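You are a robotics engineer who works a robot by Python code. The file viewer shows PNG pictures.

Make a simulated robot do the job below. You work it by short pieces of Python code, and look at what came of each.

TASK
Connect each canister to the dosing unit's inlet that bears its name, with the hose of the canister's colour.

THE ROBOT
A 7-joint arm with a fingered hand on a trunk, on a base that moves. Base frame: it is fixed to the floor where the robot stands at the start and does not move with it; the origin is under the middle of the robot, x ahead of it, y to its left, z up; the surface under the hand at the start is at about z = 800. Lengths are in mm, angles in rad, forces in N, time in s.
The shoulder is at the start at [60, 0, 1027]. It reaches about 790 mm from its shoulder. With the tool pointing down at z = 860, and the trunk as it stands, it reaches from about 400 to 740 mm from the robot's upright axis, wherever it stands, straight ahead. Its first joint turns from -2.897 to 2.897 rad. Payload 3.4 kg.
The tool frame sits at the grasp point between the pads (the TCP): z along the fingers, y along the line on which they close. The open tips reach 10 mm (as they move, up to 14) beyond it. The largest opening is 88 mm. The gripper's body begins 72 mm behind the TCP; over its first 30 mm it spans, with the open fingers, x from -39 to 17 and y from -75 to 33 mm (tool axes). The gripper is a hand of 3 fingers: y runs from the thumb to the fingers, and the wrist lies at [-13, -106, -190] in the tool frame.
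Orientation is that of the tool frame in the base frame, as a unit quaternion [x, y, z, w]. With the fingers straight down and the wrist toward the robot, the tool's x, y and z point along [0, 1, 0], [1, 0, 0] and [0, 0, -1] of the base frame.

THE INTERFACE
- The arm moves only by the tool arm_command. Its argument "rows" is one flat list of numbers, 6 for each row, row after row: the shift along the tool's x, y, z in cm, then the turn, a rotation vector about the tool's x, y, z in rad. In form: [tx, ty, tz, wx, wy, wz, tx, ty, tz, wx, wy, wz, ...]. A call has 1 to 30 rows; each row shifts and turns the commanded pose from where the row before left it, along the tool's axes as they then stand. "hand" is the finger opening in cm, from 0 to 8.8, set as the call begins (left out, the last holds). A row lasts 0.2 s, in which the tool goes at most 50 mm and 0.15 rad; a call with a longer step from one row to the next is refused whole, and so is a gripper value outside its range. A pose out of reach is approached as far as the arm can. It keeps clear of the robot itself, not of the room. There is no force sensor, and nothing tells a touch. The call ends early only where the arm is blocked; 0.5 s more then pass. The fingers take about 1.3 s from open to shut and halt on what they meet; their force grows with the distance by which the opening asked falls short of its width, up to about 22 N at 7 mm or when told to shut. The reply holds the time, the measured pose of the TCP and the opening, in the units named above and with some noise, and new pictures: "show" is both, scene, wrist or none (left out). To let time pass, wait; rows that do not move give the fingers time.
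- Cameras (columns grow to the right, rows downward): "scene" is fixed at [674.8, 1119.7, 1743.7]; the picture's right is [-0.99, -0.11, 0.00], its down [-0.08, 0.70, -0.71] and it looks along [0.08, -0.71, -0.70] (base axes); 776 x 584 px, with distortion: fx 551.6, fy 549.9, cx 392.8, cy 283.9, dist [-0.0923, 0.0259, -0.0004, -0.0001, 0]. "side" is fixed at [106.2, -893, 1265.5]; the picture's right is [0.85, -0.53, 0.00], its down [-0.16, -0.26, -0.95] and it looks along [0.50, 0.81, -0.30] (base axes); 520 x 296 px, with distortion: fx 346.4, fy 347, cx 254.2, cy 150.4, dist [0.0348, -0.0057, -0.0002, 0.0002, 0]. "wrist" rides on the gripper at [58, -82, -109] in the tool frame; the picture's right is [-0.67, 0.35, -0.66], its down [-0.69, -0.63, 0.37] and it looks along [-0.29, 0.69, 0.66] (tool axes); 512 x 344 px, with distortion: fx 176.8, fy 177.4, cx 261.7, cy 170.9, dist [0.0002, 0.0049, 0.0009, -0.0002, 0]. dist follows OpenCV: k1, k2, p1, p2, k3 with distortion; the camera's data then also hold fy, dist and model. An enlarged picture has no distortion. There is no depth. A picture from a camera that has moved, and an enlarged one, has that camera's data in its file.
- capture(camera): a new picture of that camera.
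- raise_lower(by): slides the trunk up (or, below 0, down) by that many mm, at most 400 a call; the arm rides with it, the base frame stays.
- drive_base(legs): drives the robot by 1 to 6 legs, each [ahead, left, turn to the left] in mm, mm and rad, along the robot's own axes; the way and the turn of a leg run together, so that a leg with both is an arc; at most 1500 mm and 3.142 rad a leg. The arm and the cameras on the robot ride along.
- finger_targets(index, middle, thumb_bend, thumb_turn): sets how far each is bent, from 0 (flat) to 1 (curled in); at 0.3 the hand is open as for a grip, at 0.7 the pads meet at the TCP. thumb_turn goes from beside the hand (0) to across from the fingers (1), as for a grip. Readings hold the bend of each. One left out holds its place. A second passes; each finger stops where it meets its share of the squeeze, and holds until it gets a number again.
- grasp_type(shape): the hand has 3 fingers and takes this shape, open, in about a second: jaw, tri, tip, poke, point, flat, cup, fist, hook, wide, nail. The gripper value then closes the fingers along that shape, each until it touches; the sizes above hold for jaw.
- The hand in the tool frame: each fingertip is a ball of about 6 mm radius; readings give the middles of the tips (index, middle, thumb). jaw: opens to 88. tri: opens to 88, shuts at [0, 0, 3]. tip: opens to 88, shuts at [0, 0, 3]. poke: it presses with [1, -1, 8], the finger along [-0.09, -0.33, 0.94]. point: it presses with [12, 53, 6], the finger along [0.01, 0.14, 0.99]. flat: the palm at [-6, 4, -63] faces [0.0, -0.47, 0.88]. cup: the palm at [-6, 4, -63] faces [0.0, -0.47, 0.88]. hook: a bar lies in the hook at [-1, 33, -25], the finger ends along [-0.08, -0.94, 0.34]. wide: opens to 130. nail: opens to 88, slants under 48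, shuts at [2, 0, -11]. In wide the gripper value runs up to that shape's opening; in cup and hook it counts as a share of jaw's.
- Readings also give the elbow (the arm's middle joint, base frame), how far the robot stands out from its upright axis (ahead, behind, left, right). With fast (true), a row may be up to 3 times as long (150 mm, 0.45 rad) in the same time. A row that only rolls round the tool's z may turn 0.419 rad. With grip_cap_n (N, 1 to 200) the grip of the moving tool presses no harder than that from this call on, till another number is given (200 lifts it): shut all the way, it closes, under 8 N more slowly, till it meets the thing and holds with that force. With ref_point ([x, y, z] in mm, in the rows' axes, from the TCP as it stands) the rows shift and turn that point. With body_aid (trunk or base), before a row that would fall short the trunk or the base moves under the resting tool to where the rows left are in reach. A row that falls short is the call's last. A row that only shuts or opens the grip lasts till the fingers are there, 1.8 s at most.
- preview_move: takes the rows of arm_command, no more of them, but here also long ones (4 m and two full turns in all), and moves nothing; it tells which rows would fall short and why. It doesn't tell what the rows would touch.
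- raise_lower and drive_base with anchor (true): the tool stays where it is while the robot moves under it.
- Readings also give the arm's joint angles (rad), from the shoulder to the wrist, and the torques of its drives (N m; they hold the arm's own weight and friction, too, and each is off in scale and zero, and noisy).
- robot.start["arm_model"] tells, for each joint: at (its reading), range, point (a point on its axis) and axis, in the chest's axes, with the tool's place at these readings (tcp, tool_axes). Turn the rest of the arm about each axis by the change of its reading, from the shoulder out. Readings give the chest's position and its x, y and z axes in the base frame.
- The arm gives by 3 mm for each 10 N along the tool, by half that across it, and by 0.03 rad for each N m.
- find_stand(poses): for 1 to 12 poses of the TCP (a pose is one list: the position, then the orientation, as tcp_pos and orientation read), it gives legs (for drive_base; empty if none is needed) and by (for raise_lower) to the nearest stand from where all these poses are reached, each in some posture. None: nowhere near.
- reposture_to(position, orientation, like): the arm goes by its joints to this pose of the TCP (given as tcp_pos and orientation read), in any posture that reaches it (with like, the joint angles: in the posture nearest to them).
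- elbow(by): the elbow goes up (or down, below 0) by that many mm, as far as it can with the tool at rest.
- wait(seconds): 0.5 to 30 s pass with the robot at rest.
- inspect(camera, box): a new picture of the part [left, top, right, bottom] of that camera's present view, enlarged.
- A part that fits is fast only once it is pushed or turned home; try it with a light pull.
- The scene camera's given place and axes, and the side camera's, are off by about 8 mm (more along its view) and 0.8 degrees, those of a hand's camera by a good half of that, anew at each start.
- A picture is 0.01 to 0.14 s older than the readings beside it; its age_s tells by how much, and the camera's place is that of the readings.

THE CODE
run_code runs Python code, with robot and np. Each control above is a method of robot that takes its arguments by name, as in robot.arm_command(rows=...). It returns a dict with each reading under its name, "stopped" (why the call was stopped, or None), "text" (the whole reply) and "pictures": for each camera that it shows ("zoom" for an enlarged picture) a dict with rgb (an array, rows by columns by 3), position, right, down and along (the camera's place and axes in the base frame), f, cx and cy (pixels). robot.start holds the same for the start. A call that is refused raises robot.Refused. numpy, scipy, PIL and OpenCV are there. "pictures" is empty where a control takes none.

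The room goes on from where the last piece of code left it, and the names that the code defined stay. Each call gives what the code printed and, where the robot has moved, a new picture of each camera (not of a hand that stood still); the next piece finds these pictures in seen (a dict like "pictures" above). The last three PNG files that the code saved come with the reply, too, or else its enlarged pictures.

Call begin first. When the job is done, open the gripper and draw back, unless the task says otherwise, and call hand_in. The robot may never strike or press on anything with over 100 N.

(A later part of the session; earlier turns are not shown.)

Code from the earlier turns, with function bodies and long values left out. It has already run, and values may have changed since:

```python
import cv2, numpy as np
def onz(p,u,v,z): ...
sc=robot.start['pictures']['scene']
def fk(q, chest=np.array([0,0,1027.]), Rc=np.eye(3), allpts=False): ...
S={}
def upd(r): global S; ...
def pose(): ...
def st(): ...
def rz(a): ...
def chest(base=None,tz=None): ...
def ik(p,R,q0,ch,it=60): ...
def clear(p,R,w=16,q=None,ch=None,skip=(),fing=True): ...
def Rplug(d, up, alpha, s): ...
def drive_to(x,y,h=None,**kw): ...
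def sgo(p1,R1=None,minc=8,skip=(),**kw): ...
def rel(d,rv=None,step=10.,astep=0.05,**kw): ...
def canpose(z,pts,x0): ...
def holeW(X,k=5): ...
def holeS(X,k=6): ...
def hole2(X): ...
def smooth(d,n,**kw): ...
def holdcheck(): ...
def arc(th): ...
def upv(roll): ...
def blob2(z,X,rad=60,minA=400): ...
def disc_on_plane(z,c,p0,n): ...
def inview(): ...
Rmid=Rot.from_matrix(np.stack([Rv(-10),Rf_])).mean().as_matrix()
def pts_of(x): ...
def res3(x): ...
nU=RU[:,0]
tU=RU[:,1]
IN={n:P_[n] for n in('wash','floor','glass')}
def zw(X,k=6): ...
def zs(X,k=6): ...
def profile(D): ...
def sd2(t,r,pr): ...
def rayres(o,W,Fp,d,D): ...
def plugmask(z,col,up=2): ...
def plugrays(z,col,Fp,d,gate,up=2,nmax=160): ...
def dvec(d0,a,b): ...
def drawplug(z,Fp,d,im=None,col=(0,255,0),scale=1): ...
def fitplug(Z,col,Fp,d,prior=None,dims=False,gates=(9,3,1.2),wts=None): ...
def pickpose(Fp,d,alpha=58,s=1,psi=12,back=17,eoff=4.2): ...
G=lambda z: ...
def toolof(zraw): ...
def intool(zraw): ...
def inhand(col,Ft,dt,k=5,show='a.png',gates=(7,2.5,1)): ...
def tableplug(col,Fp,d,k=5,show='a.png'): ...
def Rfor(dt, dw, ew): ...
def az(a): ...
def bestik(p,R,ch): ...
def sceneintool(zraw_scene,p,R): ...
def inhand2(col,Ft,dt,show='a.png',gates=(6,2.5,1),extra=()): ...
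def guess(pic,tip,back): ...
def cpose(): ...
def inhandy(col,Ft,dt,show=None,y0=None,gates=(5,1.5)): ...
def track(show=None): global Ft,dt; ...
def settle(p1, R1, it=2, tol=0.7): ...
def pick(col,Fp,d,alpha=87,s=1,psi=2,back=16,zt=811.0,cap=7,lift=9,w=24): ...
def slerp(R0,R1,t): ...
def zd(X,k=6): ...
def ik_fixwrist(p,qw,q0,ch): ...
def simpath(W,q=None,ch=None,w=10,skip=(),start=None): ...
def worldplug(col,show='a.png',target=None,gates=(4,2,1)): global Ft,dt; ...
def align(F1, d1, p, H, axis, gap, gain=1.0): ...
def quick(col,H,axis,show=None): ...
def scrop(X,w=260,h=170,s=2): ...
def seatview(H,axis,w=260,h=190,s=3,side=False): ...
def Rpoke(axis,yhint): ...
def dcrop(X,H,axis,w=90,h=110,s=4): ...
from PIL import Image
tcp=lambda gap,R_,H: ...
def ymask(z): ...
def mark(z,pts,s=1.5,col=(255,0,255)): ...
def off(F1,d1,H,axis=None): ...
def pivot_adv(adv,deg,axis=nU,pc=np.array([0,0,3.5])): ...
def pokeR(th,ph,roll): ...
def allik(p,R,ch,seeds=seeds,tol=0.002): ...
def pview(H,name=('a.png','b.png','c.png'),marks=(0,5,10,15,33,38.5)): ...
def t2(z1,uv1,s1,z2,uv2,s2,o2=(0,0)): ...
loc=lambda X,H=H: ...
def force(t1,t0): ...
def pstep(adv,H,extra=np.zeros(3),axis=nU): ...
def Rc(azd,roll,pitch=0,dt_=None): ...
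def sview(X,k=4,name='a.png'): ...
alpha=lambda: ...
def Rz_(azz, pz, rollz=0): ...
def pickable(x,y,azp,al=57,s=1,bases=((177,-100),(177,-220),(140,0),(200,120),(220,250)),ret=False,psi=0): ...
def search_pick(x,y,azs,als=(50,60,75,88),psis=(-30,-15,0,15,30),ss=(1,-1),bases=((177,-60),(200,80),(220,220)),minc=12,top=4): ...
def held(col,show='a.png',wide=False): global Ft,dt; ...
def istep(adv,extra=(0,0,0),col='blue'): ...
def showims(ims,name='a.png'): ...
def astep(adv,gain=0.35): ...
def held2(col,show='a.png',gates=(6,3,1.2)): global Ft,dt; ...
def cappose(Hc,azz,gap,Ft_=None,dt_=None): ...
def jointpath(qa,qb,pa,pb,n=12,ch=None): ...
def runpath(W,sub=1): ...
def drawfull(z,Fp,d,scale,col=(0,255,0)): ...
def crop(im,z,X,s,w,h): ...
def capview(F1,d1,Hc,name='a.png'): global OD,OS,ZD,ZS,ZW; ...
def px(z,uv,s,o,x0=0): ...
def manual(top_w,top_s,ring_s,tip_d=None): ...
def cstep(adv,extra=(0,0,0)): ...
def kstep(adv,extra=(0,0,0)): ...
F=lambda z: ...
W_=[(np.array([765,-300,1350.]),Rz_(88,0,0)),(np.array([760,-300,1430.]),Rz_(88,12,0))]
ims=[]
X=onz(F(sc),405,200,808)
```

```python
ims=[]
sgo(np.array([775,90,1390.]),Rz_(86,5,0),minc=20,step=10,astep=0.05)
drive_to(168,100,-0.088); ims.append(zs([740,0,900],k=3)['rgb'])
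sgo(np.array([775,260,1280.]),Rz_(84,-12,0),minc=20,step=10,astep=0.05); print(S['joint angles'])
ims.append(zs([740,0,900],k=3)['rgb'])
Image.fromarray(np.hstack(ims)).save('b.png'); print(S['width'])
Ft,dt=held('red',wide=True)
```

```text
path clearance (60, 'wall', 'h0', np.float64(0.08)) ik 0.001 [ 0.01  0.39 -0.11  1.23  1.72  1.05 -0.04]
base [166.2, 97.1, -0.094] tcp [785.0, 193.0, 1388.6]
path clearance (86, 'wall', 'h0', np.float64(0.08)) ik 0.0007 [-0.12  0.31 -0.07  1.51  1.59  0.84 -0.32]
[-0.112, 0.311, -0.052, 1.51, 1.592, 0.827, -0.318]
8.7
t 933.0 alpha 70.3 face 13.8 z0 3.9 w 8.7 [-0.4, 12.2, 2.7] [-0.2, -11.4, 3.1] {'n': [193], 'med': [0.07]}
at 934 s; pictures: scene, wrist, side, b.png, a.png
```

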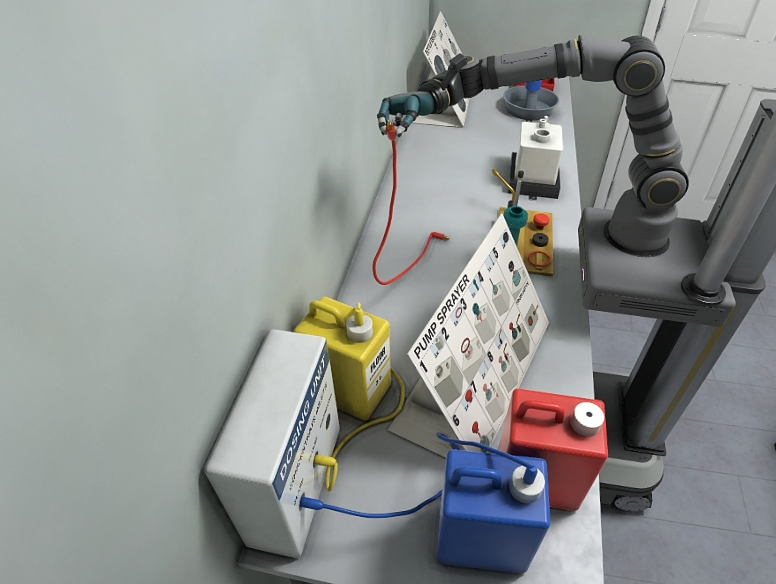

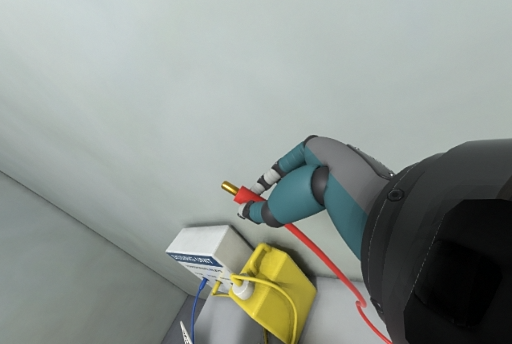

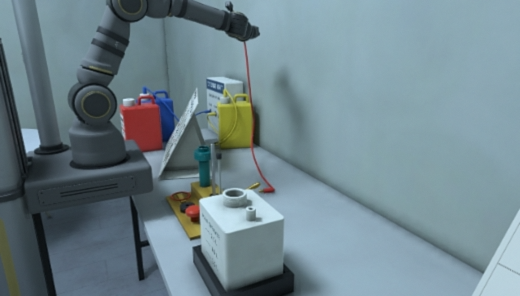

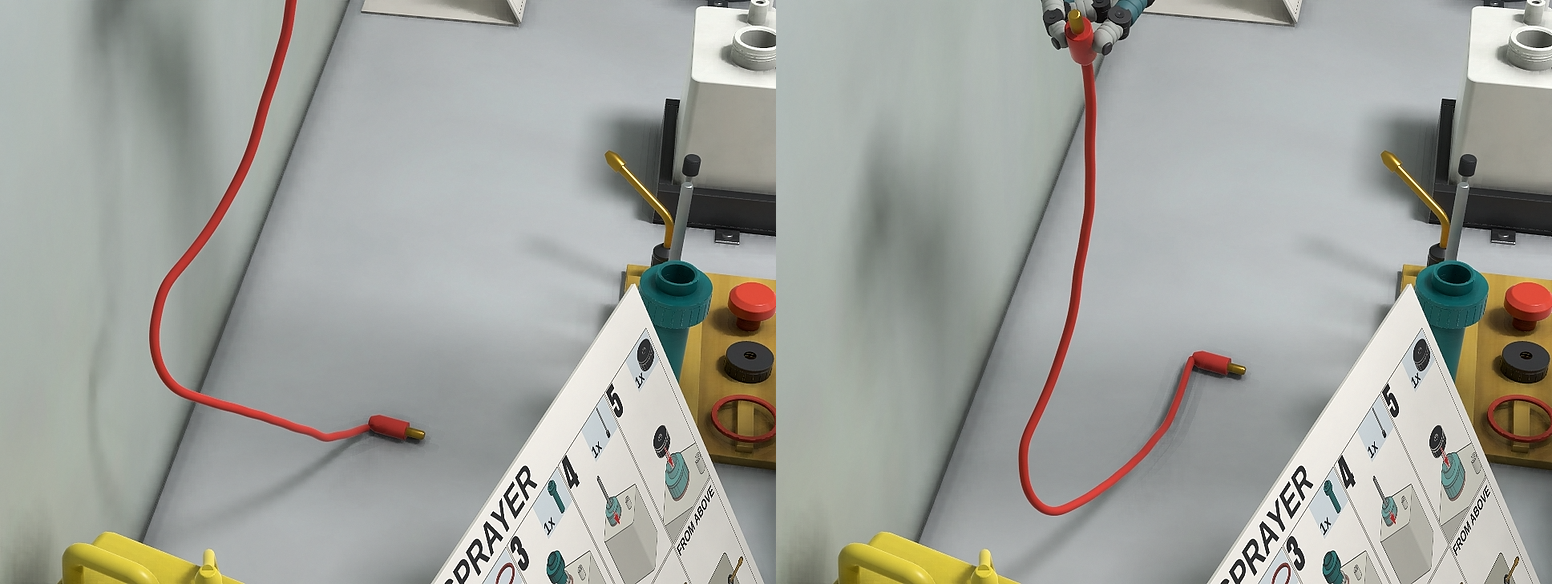

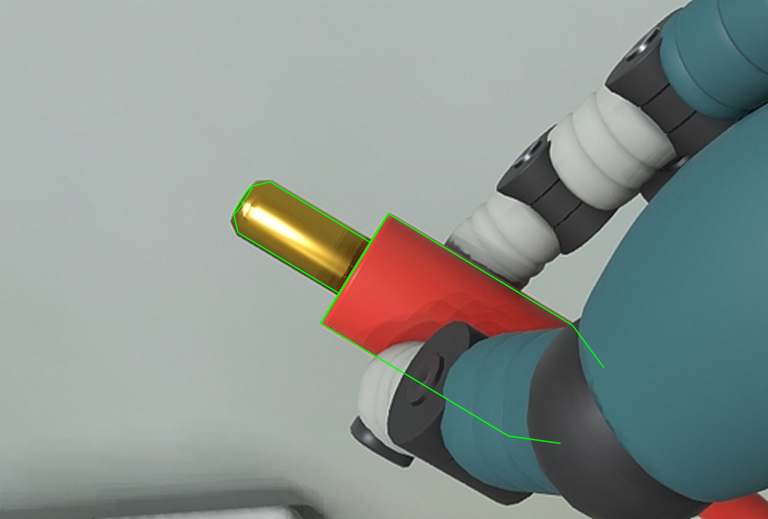

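```python
ims=[]
sgo(np.array([770,300,1160.]),Rz_(82,-32,0),minc=20,step=10,astep=0.05)
ims.append(zs([740,150,900],k=3)['rgb'])
sgo(np.array([762,360,1095.]),Rz_(78,-42,0),minc=20,step=10,astep=0.05); print(S['joint angles'])
ims.append(zs([740,150,900],k=3)['rgb'])
Image.fromarray(np.hstack(ims)).save('b.png'); print(S['width'])
Ft,dt=held('red',wide=True)
```

```text
path clearance (103, 'wall', 'h0', np.float64(0.08)) ik 0.0006 [-0.25  0.34 -0.04  1.65  1.44  0.53 -0.47]
path clearance (100, 'sign', 'h3', np.float64(1.0)) ik 0.0009 [-0.44  0.42 -0.02  1.67  1.32  0.21 -0.35]
[-0.45, 0.417, -0.019, 1.67, 1.283, 0.206, -0.319]
11.2
t 940.6 alpha 69.1 face 14.5 z0 2.5 w 11.2 [-0.4, 12.2, 2.7] [-0.6, -11.6, 1.2] {'n': [63], 'med': [0.05]}
at 941 s; pictures: scene, wrist, side, b.png, a.png
```

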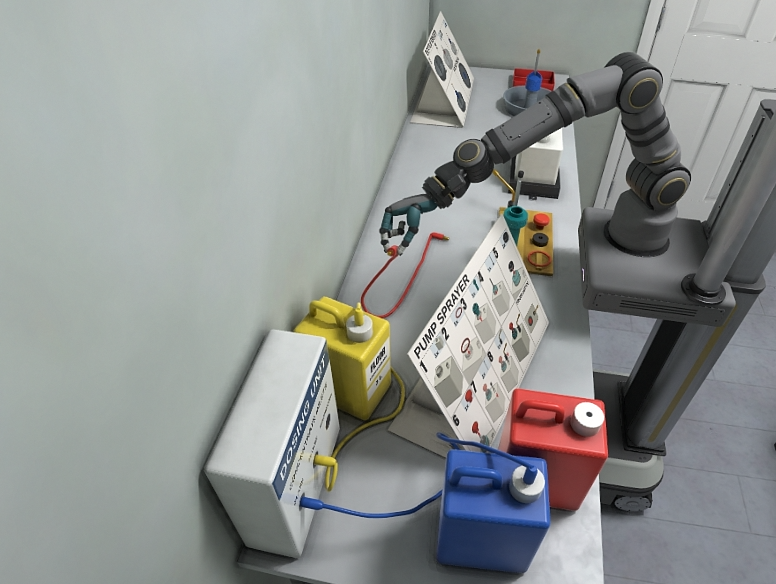

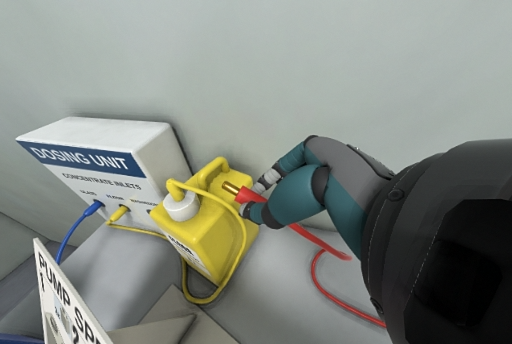

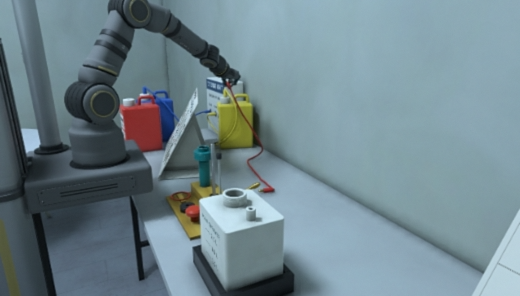

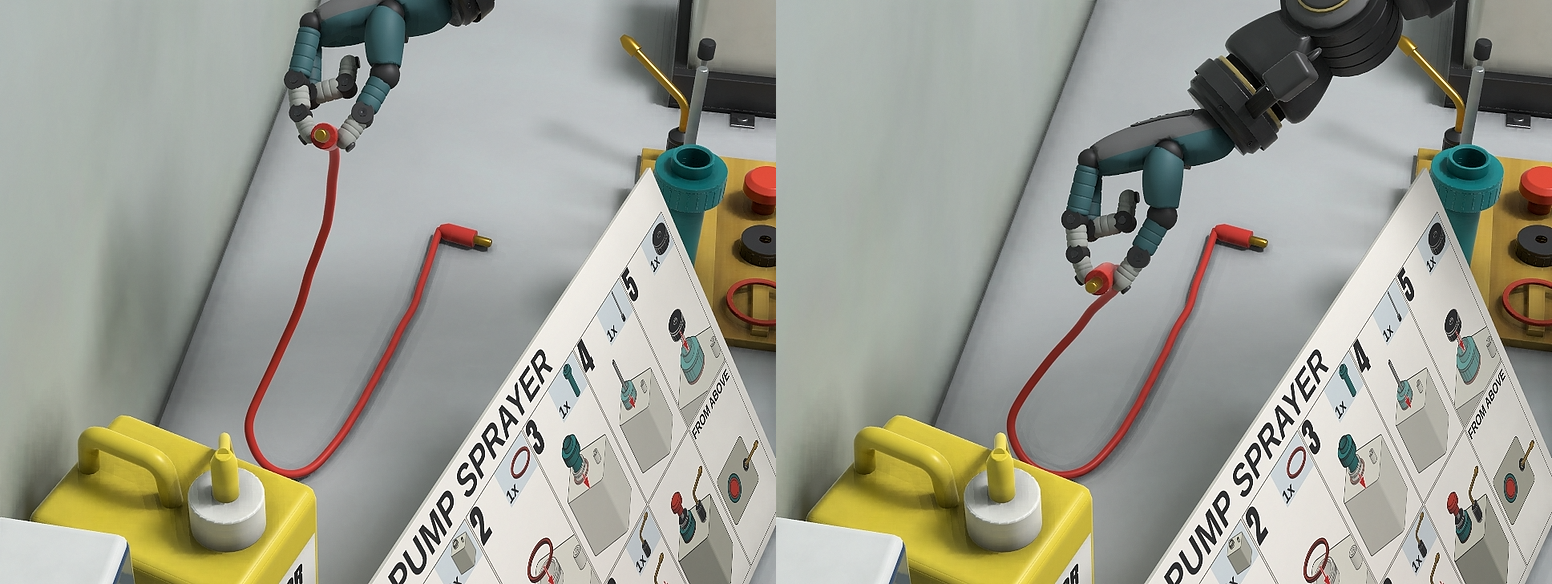

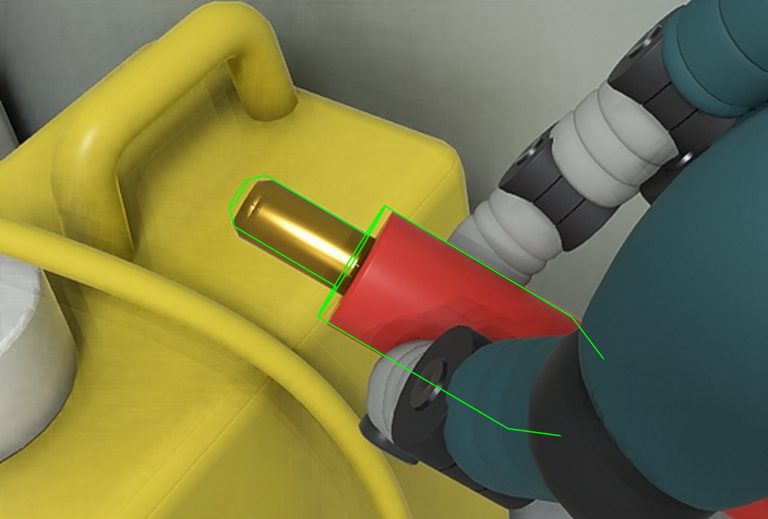

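```python
H=np.array(IN['wash'],float); print(H,nU,tU); print(Rmid)
y0=0.4; pinch=np.array([0,y0,3.5])
def inpose(al,roll,depth,yaw=0):
    dd=rz(yaw)@nU; R_=Rplug(dd,upv(roll),al,1); return H+depth*dd-R_@pinch,R_
for base in [(181,510),(181,440),(178,380)]:
  ch=chest((base[0],base[1],-0.09),1113.)
  for al in (52,57,61):
    for roll in (-10,-20,-30):
        out=[]
        for dep in (-40,-18):
            p_,R_=inpose(al,roll,dep); best=None
            q,e=ik(p_,R_,[-0.3,0.8,0,1.3,0.5,-0.3,0.8],ch,it=60)
            out.append((clear(p_,R_,w=12,q=q,ch=ch,fing=False)[:2],round(e,3)))
        print(base,al,roll,out,np.round(q,2))
```

```text
[853.378 618.5   908.795] [ 0.996 -0.088 -0.   ] [0.088 0.996 0.   ]
[[ 0.79   0.587  0.179]
 [ 0.497 -0.783  0.373]
 [ 0.359 -0.205 -0.911]]
(181, 510) 52 -10 [([(22, 'blue_handle', 'h5'), (36, 'blue', 'h5')], np.float64(0.0)), ([(21, 'unit', 'h7'), (30, 'yellow', 'h0')], np.float64(0.0))] [-0.59  1.03 -0.15  1.15  2.34 -0.91 -0.27]
(181, 510) 52 -20 [([(30, 'signback', 'h1'), (32, 'sign', 'h3')], np.float64(0.0)), ([(21, 'unit', 'h7'), (23, 'yellow', 'h0')], np.float64(0.0))] [-0.5   0.95 -0.07  1.26  2.37 -0.76 -0.25]
(181, 510) 52 -30 [([(15, 'sign', 'h3'), (24, 'signback', 'h3')], np.float64(0.0)), ([(17, 'yellow', 'h0'), (21, 'unit', 'h7')], np.float64(0.0))] [-0.38  0.89  0.03  1.35  2.4  -0.62 -0.25]
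(181, 510) 57 -10 [([(31, 'unit', 'h7'), (38, 'blue_handle', 'h5')], np.float64(0.0)), ([(9, 'unit', 'h7'), (27, 'yellow', 'h0')], np.float64(0.001))] [-0.54  1.05 -0.1   1.07  2.4  -0.98 -0.42]
(181, 510) 57 -20 [([(31, 'unit', 'h7'), (32, 'sign', 'h3')], np.float64(0.0)), ([(9, 'unit', 'h7'), (19, 'yellow', 'h0')], np.float64(0.001))] [-0.44  0.97 -0.01  1.18  2.43 -0.83 -0.41]
(181, 510) 57 -30 [([(15, 'sign', 'h3'), (29, 'signback', 'h3')], np.float64(0.0)), ([(9, 'unit', 'h7'), (13, 'yellow', 'h0')], np.float64(0.001))] [-0.3   0.91  0.12  1.28  2.45 -0.7  -0.41]
(181, 510) 61 -10 [([(21, 'unit', 'h7'), (36, 'yellow', 'h0')], np.float64(0.0)), ([(-1, 'unit', 'h7'), (25, 'yellow', 'h0')], np.float64(0.0))] [-0.5   1.08 -0.06  0.99  2.44 -1.04 -0.53]
(181, 510) 61 -20 [([(21, 'unit', 'h7'), (29, 'yellow', 'h0')], np.float64(0.0)), ([(-1, 'unit', 'h7'), (16, 'yellow', 'h0')], np.float64(0.0))] [-0.39  0.99  0.05  1.11  2.47 -0.9  -0.52]
(181, 510) 61 -30 [([(15, 'sign', 'h3'), (21, 'unit', 'h7')], np.float64(0.0)), ([(-1, 'unit', 'h7'), (9, 'yellow', 'h0')], np.float64(0.001))] [-0.25  0.93  0.18  1.21  2.49 -0.77 -0.53]
(181, 440) 52 -10 [([(22, 'blue_handle', 'h5'), (36, 'blue', 'h5')], np.float64(0.0)), ([(21, 'unit', 'h7'), (30, 'yellow', 'h0')], np.float64(0.001))] [-0.66  1.19 -0.1   0.85  2.38 -1.1  -0.3 ]
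(181, 440) 52 -20 [([(30, 'signback', 'h1'), (32, 'sign', 'h3')], np.float64(0.0)), ([(21, 'unit', 'h7'), (23, 'yellow', 'h0')], np.float64(0.0))] [-0.6   1.07 -0.04  1.02  2.41 -0.92 -0.24]
(181, 440) 52 -30 [([(15, 'sign', 'h3'), (24, 'signback', 'h3')], np.float64(0.0)), ([(17, 'yellow', 'h0'), (21, 'unit', 'h7')], np.float64(0.0))] [-0.5   0.99  0.03  1.16  2.43 -0.76 -0.21]
(181, 440) 57 -10 [([(31, 'unit', 'h7'), (38, 'blue_handle', 'h5')], np.float64(0.0)), ([(9, 'unit', 'h7'), (27, 'yellow', 'h0')], np.float64(0.0))] [-0.63  1.23 -0.06  0.73  2.44 -1.17 -0.44]
(181, 440) 57 -20 [([(31, 'unit', 'h7'), (32, 'sign', 'h3')], np.float64(0.001)), ([(9, 'unit', 'h7'), (19, 'yellow', 'h0')], np.float64(0.0))] [-0.55  1.1   0.01  0.94  2.46 -0.99 -0.38]
(181, 440) 57 -30 [([(15, 'sign', 'h3'), (29, 'signback', 'h3')], np.float64(0.0)), ([(9, 'unit', 'h7'), (13, 'yellow', 'h0')], np.float64(0.0))] [-0.44  1.01  0.11  1.09  2.48 -0.82 -0.36]
(181, 440) 61 -10 [([(21, 'unit', 'h7'), (36, 'yellow', 'h0')], np.float64(0.0)), ([(-1, 'unit', 'h7'), (25, 'yellow', 'h0')], np.float64(0.0))] [-0.6   1.29 -0.02  0.6   2.47 -1.26 -0.55]
(181, 440) 61 -20 [([(21, 'unit', 'h7'), (29, 'yellow', 'h0')], np.float64(0.0)), ([(-1, 'unit', 'h7'), (16, 'yellow', 'h0')], np.float64(0.0))] [-0.51  1.13  0.06  0.86  2.5  -1.06 -0.49]
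(181, 440) 61 -30 [([(15, 'sign', 'h3'), (21, 'unit', 'h7')], np.float64(0.0)), ([(-1, 'unit', 'h7'), (9, 'yellow', 'h0')], np.float64(0.0))] [-0.4   1.04  0.17  1.02  2.51 -0.89 -0.47]
(178, 380) 52 -10 [([(22, 'blue_handle', 'h5'), (31, 'red_handle', 'fore0.5')], np.float64(0.001)), ([(0, 'red_handle', 'fore0.4'), (12, 'red', 'fore0.3')], np.float64(0.034))] [-0.7   1.62 -0.03  0.05  2.41 -1.43 -0.5 ]
(178, 380) 52 -20 [([(30, 'signback', 'h1'), (32, 'sign', 'h3')], np.float64(0.001)), ([(21, 'unit', 'h7'), (23, 'yellow', 'h0')], np.float64(0.0))] [-0.67  1.29  0.    0.62  2.44 -1.13 -0.3 ]
(178, 380) 52 -30 [([(15, 'sign', 'h3'), (24, 'signback', 'h3')], np.float64(0.0)), ([(17, 'yellow', 'h0'), (21, 'unit', 'h7')], np.float64(0.0))] [-0.59  1.14  0.06  0.88  2.46 -0.92 -0.22]
(178, 380) 57 -10 [([(20, 'red_handle', 'fore0.4'), (31, 'unit', 'h7')], np.float64(0.001)), ([(9, 'unit', 'h7'), (10, 'red_handle', 'fore0.4')], np.float64(0.066))] [-0.69  1.6  -0.    0.05  2.45 -1.47 -0.58]
(178, 380) 57 -20 [([(31, 'unit', 'h7'), (32, 'sign', 'h3')], np.float64(0.0)), ([(9, 'unit', 'h7'), (19, 'yellow', 'h0')], np.float64(0.001))] [-0.64  1.37  0.05  0.44  2.49 -1.23 -0.46]
(178, 380) 57 -30 [([(15, 'sign', 'h3'), (29, 'signback', 'h3')], np.float64(0.0)), ([(9, 'unit', 'h7'), (13, 'yellow', 'h0')], np.float64(0.0))] [-0.55  1.17  0.12  0.79  2.5  -0.98 -0.36]
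(178, 380) 61 -10 [([(16, 'red_handle', 'fore0.4'), (21, 'unit', 'h7')], np.float64(0.03)), ([(-1, 'unit', 'h7'), (17, 'red_handle', 'fore0.4')], np.float64(0.09))] [-0.67  1.58  0.02  0.05  2.48 -1.5  -0.64]
(178, 380) 61 -20 [([(21, 'unit', 'h7'), (29, 'yellow', 'h0')], np.float64(0.001)), ([(-1, 'unit', 'h7'), (16, 'yellow', 'h0')], np.float64(0.015))] [-0.61  1.42  0.1   0.33  2.51 -1.3  -0.56]
(178, 380) 61 -30 [([(15, 'sign', 'h3'), (21, 'unit', 'h7')], np.float64(0.0)), ([(-1, 'unit', 'h7'), (9, 'yellow', 'h0')], np.float64(0.001))] [-0.52  1.21  0.17  0.7   2.53 -1.05 -0.47]
at 941 s; pictures: none, as the robot has not moved
```

```python
sgo(np.array([744,345,1095.]),Rz_(76,-44,0),minc=20,step=10,astep=0.05); print(S['joint angles'])
p,R=pose(); b0=np.array(S['robot x, y, heading']); q=np.array(S['joint angles'])
for b in [(172,170),(176,230),(180,290),(184,350),(185,440)]:
    dv=np.array([b[0]-b0[0],b[1]-b0[1],0]); print(b,np.round(p+dv),clear(p+dv,R,w=12,q=q,ch=chest((b[0],b[1],b0[2]),1113.)))
ims=[]
drive_to(174,200,-0.09); ims.append(zs([760,330,900],k=3)['rgb'])
drive_to(181,300,-0.09); ims.append(zs([760,330,900],k=3)['rgb'])
Image.fromarray(np.hstack(ims)).save('b.png'); print(S['width'])
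```

```text
path clearance (93, 'sign', 'h6', np.float64(0.92)) ik 0.0006 [-0.47  0.33 -0.04  1.78  1.26  0.16 -0.3 ]
[-0.48, 0.333, -0.056, 1.773, 1.225, 0.18, -0.26]
(172, 170) [ 750.  418. 1096.] [(71, 'yplug', 'f0'), (75, 'sign', 'f5'), (84, 'yellow_cap', 'f1')]
(176, 230) [ 754.  478. 1096.] [(39, 'yplug', 'f4'), (59, 'sign', 'f2'), (59, 'yellow_cap', 'f1')]
(180, 290) [ 758.  538. 1096.] [(38, 'yplug', 'f7'), (44, 'sign', 'f2'), (64, 'yellow_cap', 'f4')]
(184, 350) [ 762.  598. 1096.] [(44, 'sign', 'f5'), (60, 'unit', 'f7'), (69, 'yplug', 'f10')]
(185, 440) [ 763.  688. 1096.] [(66, 'unit', 'f7'), (73, 'sign', 'h2'), (129, 'blue_handle', 'f5')]
base [178.5, 201.4, -0.081] tcp [752.6, 451.4, 1094.8]
base [179.4, 301.2, -0.093] tcp [756.1, 543.8, 1094.9]
10.3
at 945 s; pictures: scene, wrist, side, b.png
```

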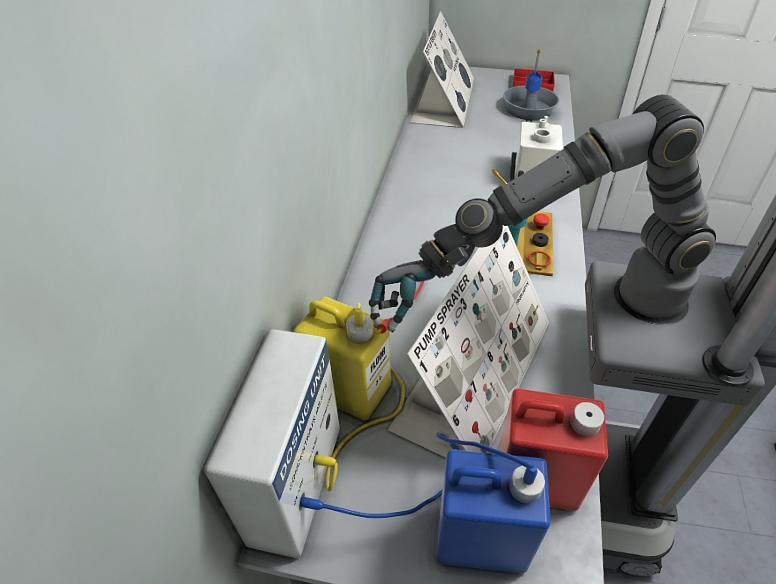

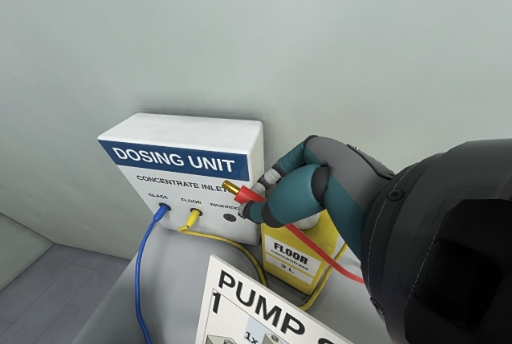

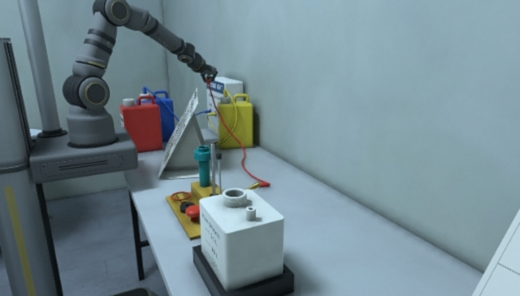

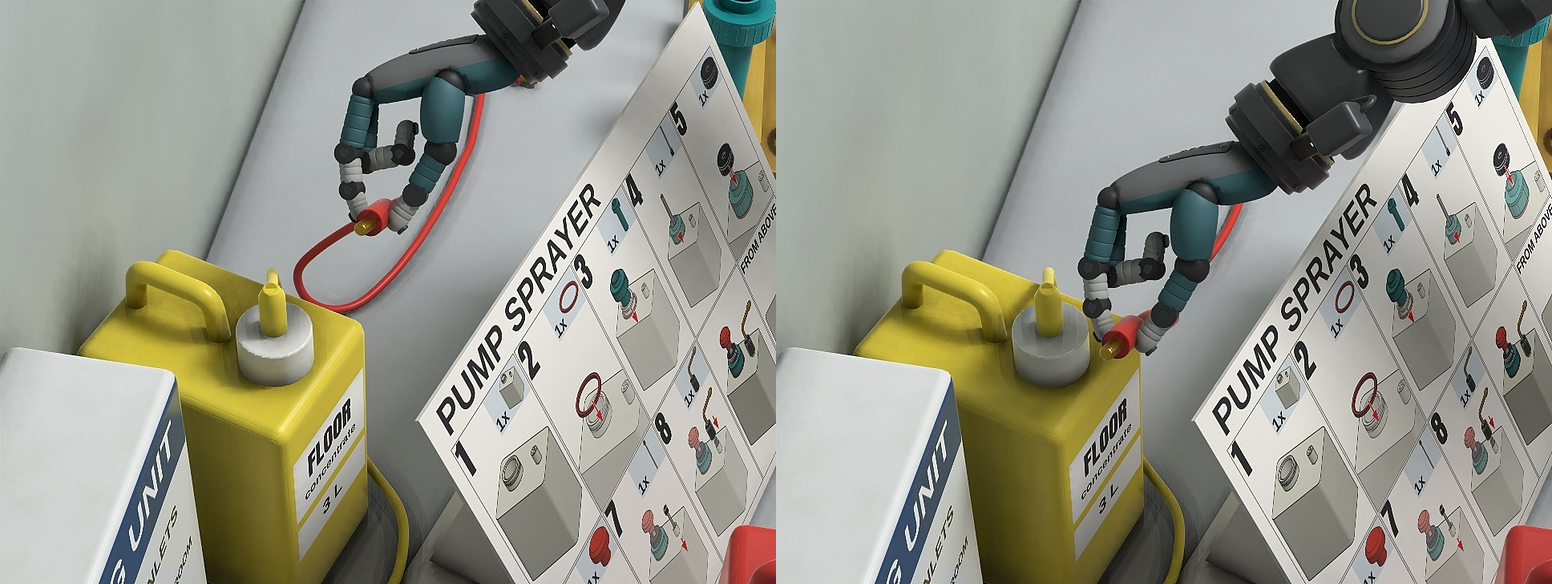

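```python
drive_to(181,400,-0.09)
sgo(np.array([768,660,1100.]),Rz_(66,-48,0),minc=20,step=10,astep=0.05); print(S['joint angles'])
drive_to(181,510,-0.09,anchor=True); print(S['joint angles'],S['width'])
pH,RH=inpose(62,-15,-42)
W_=[(np.array([775,680,1100.]),Rmid),(np.array([800,660,1030.]),slerp(Rmid,RH,0.6)),(pH+[-5,15,50],RH),(pH,RH)]
simpath(W_,w=12)
Ft,dt=held('red',wide=True)
```

```text
base [181.8, 398.4, -0.093] tcp [758.4, 646.1, 1095.1]
path clearance (65, 'sign', 'h1', np.float64(0.08)) ik 0.0002 [-1.17  0.47 -0.77  1.69  0.74  0.21  0.54]
[-1.155, 0.452, -0.752, 1.693, 0.717, 0.208, 0.555]
base [182.6, 508.5, -0.095] tcp [767.5, 656.2, 1100.9]
[-0.546, 0.244, -0.304, 1.859, 1.002, 0.197, -0.04] 9.3
[ 775.  680. 1100.] [-1.14  0.71 -1.04  1.3   0.35  0.95  1.24] elbow [ 359.  649. 1299.] (68, 'unit', 'f4') 0.0
[ 800.  660. 1030.] [-1.11  0.98 -1.1   1.23  0.43  0.97  1.72] elbow [ 385.  681. 1246.] (42, 'unit', 'f0') 0.0
[805. 637. 962.] [-1.07  1.17 -1.11  1.2   0.5   0.99  2.04] elbow [ 403.  692. 1202.] (35, 'sign', 'h1') 0.0
[810. 622. 912.] [-1.03  1.25 -1.06  1.21  0.53  0.89  2.05] elbow [ 414.  691. 1180.] (21, 'unit', 'h7') 0.0
t 951.4 alpha 72.0 face 13.4 z0 4.5 w 9.3 [0.0, 13.3, 3.2] [0.2, -9.6, 3.0] {'n': [190], 'med': [0.09]}
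at 952 s; pictures: scene, wrist, side, a.png
```

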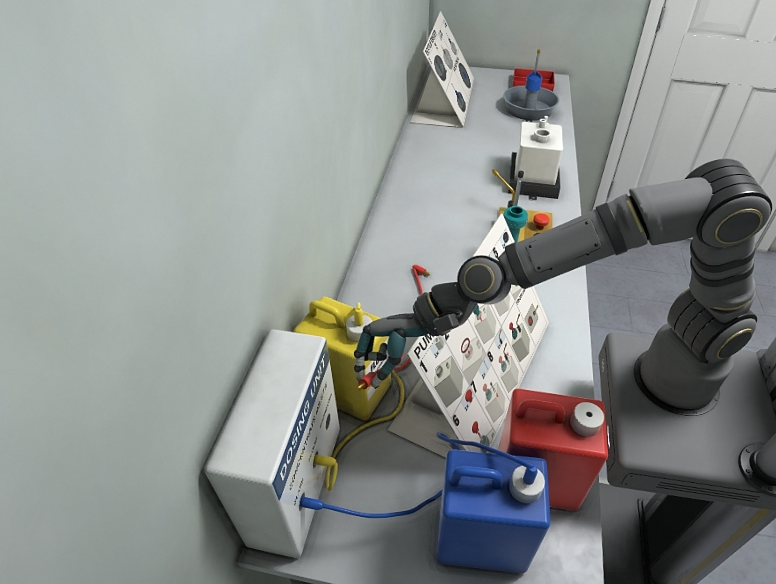

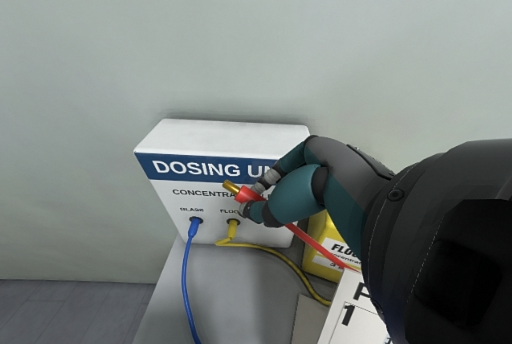

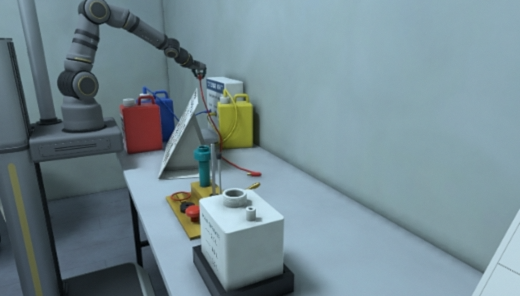

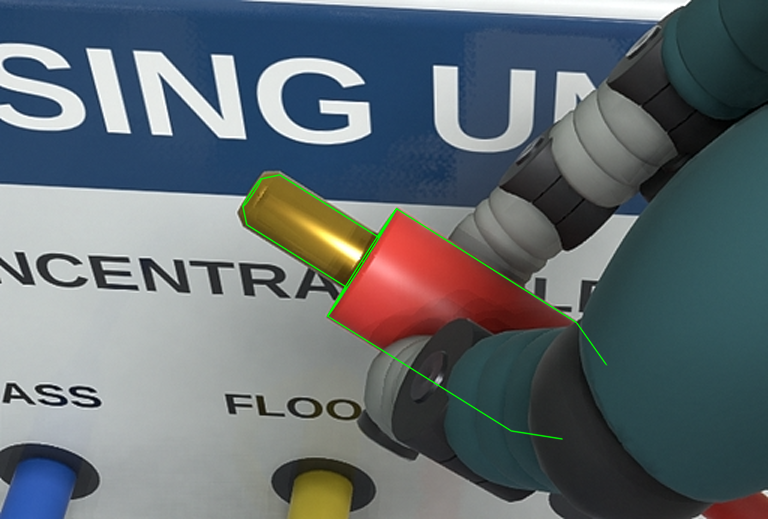

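```python
pH,RH=inpose(58,-15,-42)
W_=[(np.array([785,670,1080.]),Rz_(42,-48,0)),(np.array([797,660,1000.]),Rz_(22,-50,8)),(pH+[-3,15,45],inpose(55,-15,-42,yaw=10)[1]),(pH,RH)]
simpath(W_,w=12)
```

```text
[ 785.  670. 1080.] [-1.43  0.71 -1.24  1.78  0.75  0.26  0.95] elbow [ 314.  671. 1304.] (55, 'unit', 'f0') 0.0
[ 797.  660. 1000.] [-1.41  1.26 -1.39  1.56  0.8   0.64  1.63] elbow [ 336.  739. 1187.] (33, 'sign', 'h0') 0.001
[807. 637. 957.] [-1.24  1.29 -1.32  1.42  0.86  0.79  1.75] elbow [ 375.  722. 1178.] (30, 'sign', 'h1') 0.0
[810. 622. 912.] [-1.15  1.42 -1.3   1.27  0.85  0.91  1.95] elbow [ 397.  714. 1144.] (26, 'bplug', 'fore0.5') 0.0
at 952 s; pictures: none, as the robot has not moved
```

```python
ZS=zs([620,680,980],k=4); ZD=zd([620,680,980],k=6)
Image.fromarray(np.hstack([ZS['rgb'],cv2.resize(ZD['rgb'],(1026,584),interpolation=cv2.INTER_CUBIC)])).save('a.png')
ch=chest()
for q3 in (-1.2,-0.9,-0.6,-0.3,0):
    q,e=ik(pH,RH,[-0.5+0.55*q3,1.0-0.2*q3,q3,1.25,-0.7-1.1*q3,0.85,2.8+0.6*q3],ch,it=60); P=fk(q,*ch,allpts=True)[2]
    print(np.round(q,2),round(e,3),np.round(P[3]),np.round(P[5]),clear(pH,RH,w=12,q=q,ch=ch))
```

```text
[-1.1   1.3  -1.15  1.27  0.63  0.84  2.05] 0.0 [ 403.  705. 1169.] [ 704.  694. 1088.] [(30, 'unit', 'h7'), (32, 'yellow', 'f9'), (38, 'bplug', 'fore0.5')]
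[-1.01  1.15 -0.91  1.27  0.28  0.78  2.23] 0.0 [ 412.  685. 1199.] [ 704.  694. 1088.] [(30, 'unit', 'h7'), (32, 'yellow', 'f9'), (38, 'signback', 'h1')]
[-0.88  1.04 -0.65  1.27 -0.08  0.76  2.43] 0.0 [ 424.  659. 1222.] [ 704.  694. 1088.] [(30, 'unit', 'h7'), (32, 'yellow', 'f9'), (38, 'signback', 'h1')]
[-0.71  0.96 -0.36  1.27 -0.43  0.8   2.63] 0.0 [ 437.  629. 1237.] [ 704.  694. 1088.] [(30, 'unit', 'h7'), (32, 'yellow', 'f9'), (38, 'signback', 'h1')]
[-0.51  0.92 -0.05  1.27 -0.75  0.88  2.78] 0.0 [ 451.  596. 1243.] [ 704.  694. 1088.] [(30, 'unit', 'h7'), (32, 'yellow', 'f9'), (38, 'signback', 'h1')]
at 952 s; pictures: a.png
```

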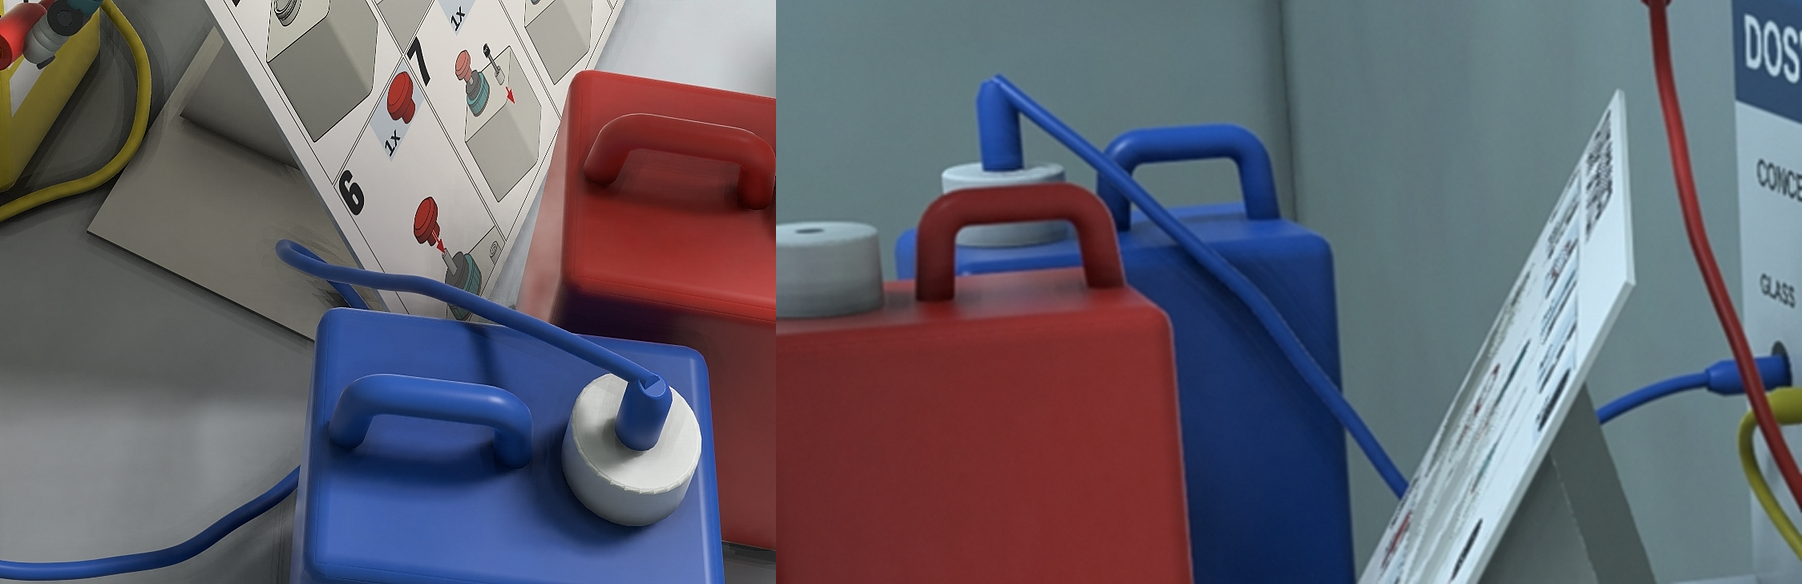

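```python
def keepelbow(zmin):
    if S['elbow'][2]<zmin-8:
        r=upd(robot.elbow(by=float(zmin-S['elbow'][2]))); print('elbow ->',S['elbow'],S['joint angles'])
sgo(*W_[0],minc=20,step=8,astep=0.05); print(S['joint angles'],S['elbow'],S['width'])
keepelbow(1310)
sgo(*W_[1],minc=20,step=8,astep=0.05); print(S['joint angles'],S['elbow'],S['width'])
keepelbow(1260)
Ft,dt=held('red',wide=True)
sview([770,600,930],k=3.5,name='b.png')
```

```text
path clearance (56, 'unit', 'f0', np.float64(1.0)) ik 0.0004 [-1.43  0.71 -1.23  1.78  0.74  0.26  0.95]
[-1.428, 0.703, -1.234, 1.784, 0.738, 0.262, 0.958] [310.8, 667.0, 1304.0] 10.3
path clearance (33, 'sign', 'h0', np.float64(0.75)) ik 0.001 [-1.41  1.25 -1.39  1.56  0.8   0.64  1.63]
[-1.403, 1.255, -1.384, 1.552, 0.789, 0.634, 1.642] [337.7, 737.8, 1188.6] 10.3
elbow -> [355.4, 692.4, 1258.4] [-1.257, 0.925, -1.004, 1.55, -0.01, 0.517, 2.159]
t 958.0 alpha 72.5 face 13.4 z0 3.3 w 8.8 [0.4, 11.8, 2.9] [0.3, -10.6, 2.8] {'n': [190], 'med': [0.07]}
at 958 s; pictures: scene, wrist, side, a.png, b.png
```

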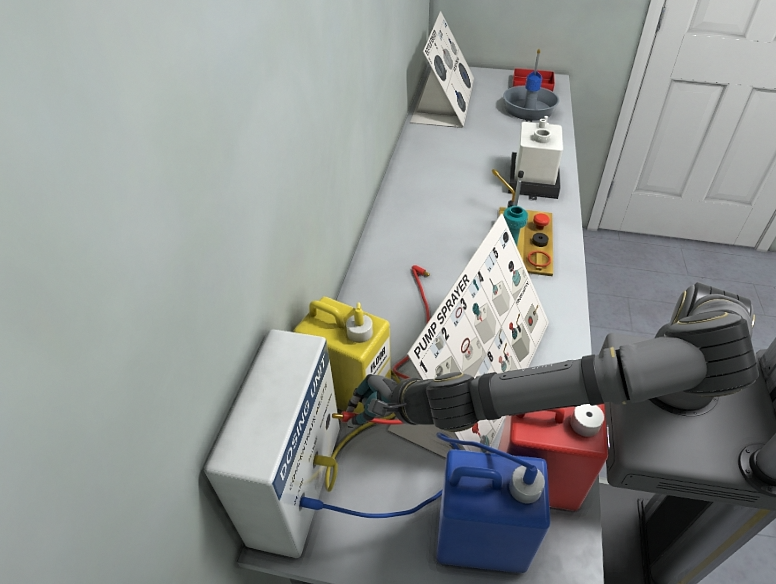

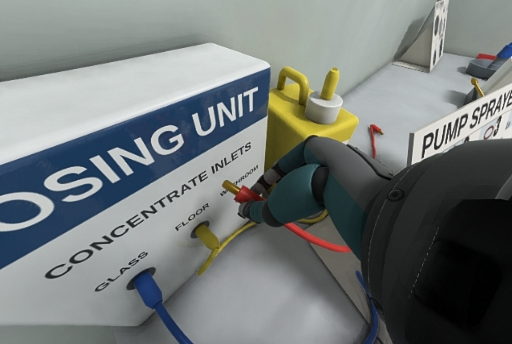

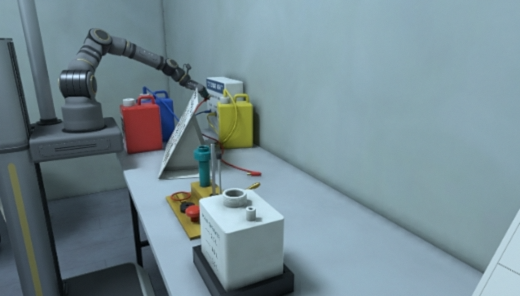

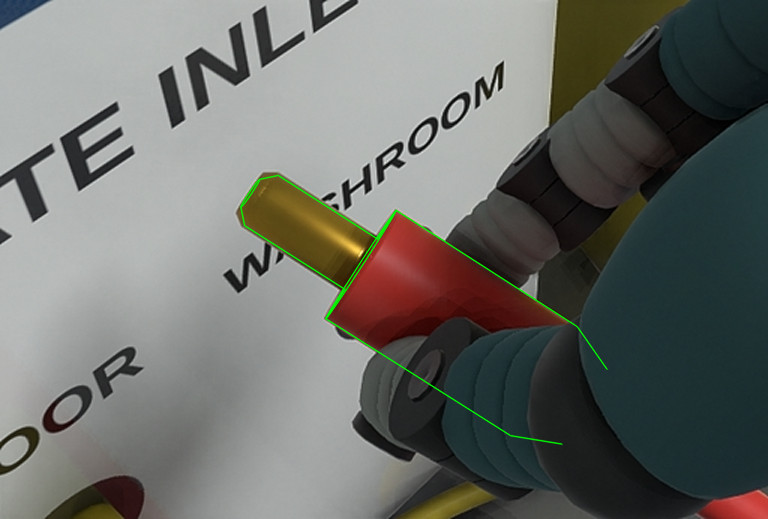

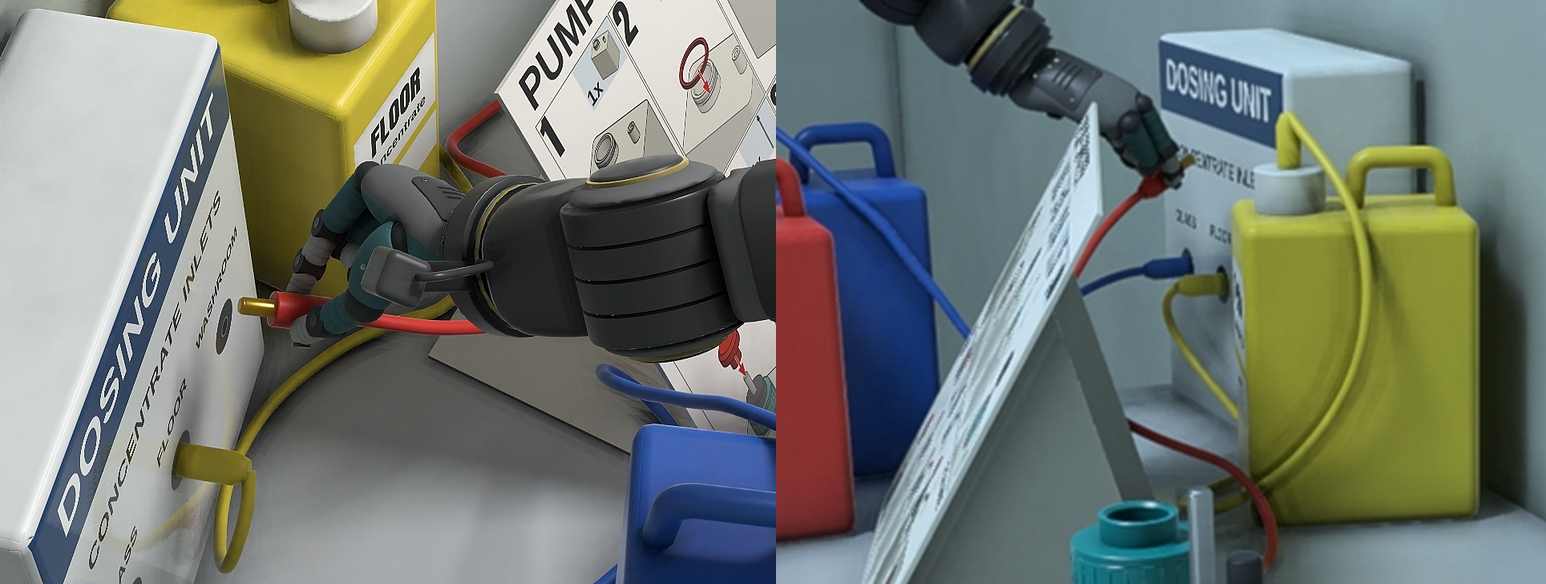

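```python
sgo(*W_[2],minc=18,step=6,astep=0.04); print(S['joint angles'],S['elbow'],S['width'])
keepelbow(1230)
pH,RH=inpose(61,-15,-43)
sgo(pH+[0,0,2],RH,minc=15,step=5,astep=0.03); print(S['joint angles'],S['elbow'],S['width'])
keepelbow(1210)
Ft,dt=held('red',wide=True,show=None)
F1,d1,p,R=worldplug('red',target=H); off(F1,d1,H)
sview([790,600,900],k=3.5,name='b.png')
```

```text
path clearance (30, 'sign', 'h1', np.float64(0.75)) ik 0.0002 [-1.05  0.96 -0.86  1.42  0.13  0.64  2.16]
[-1.052, 0.965, -0.86, 1.417, 0.131, 0.649, 2.166] [393.2, 674.5, 1242.2] 8.8
path clearance (24, 'unit', 'h7', np.float64(1.0)) ik 0.0002 [-0.94  1.1  -0.82  1.24  0.18  0.82  2.24]
[-0.939, 1.107, -0.813, 1.23, 0.185, 0.824, 2.236] [422.8, 668.3, 1208.8] 8.8
t 962.7 alpha 73.6 face 13.4 z0 3.5 w 8.8 [0.4, 11.8, 2.9] [0.3, -10.6, 2.8] {'n': [187], 'med': [0.12]}
plug face [823.406 621.642 915.298] dir [ 0.971 -0.155  0.185] tip [838.838 619.185 918.235] | tool [13.583 -0.936  5.343] [0.952 0.02  0.304] {'n': [163, 122], 'med': [0.08, 0.23]}
tip: depth -14.5 lat -0.6 up 9.4 | dir lat -0.068 up 0.185
at 963 s; pictures: scene, wrist, side, a.png, b.png
```

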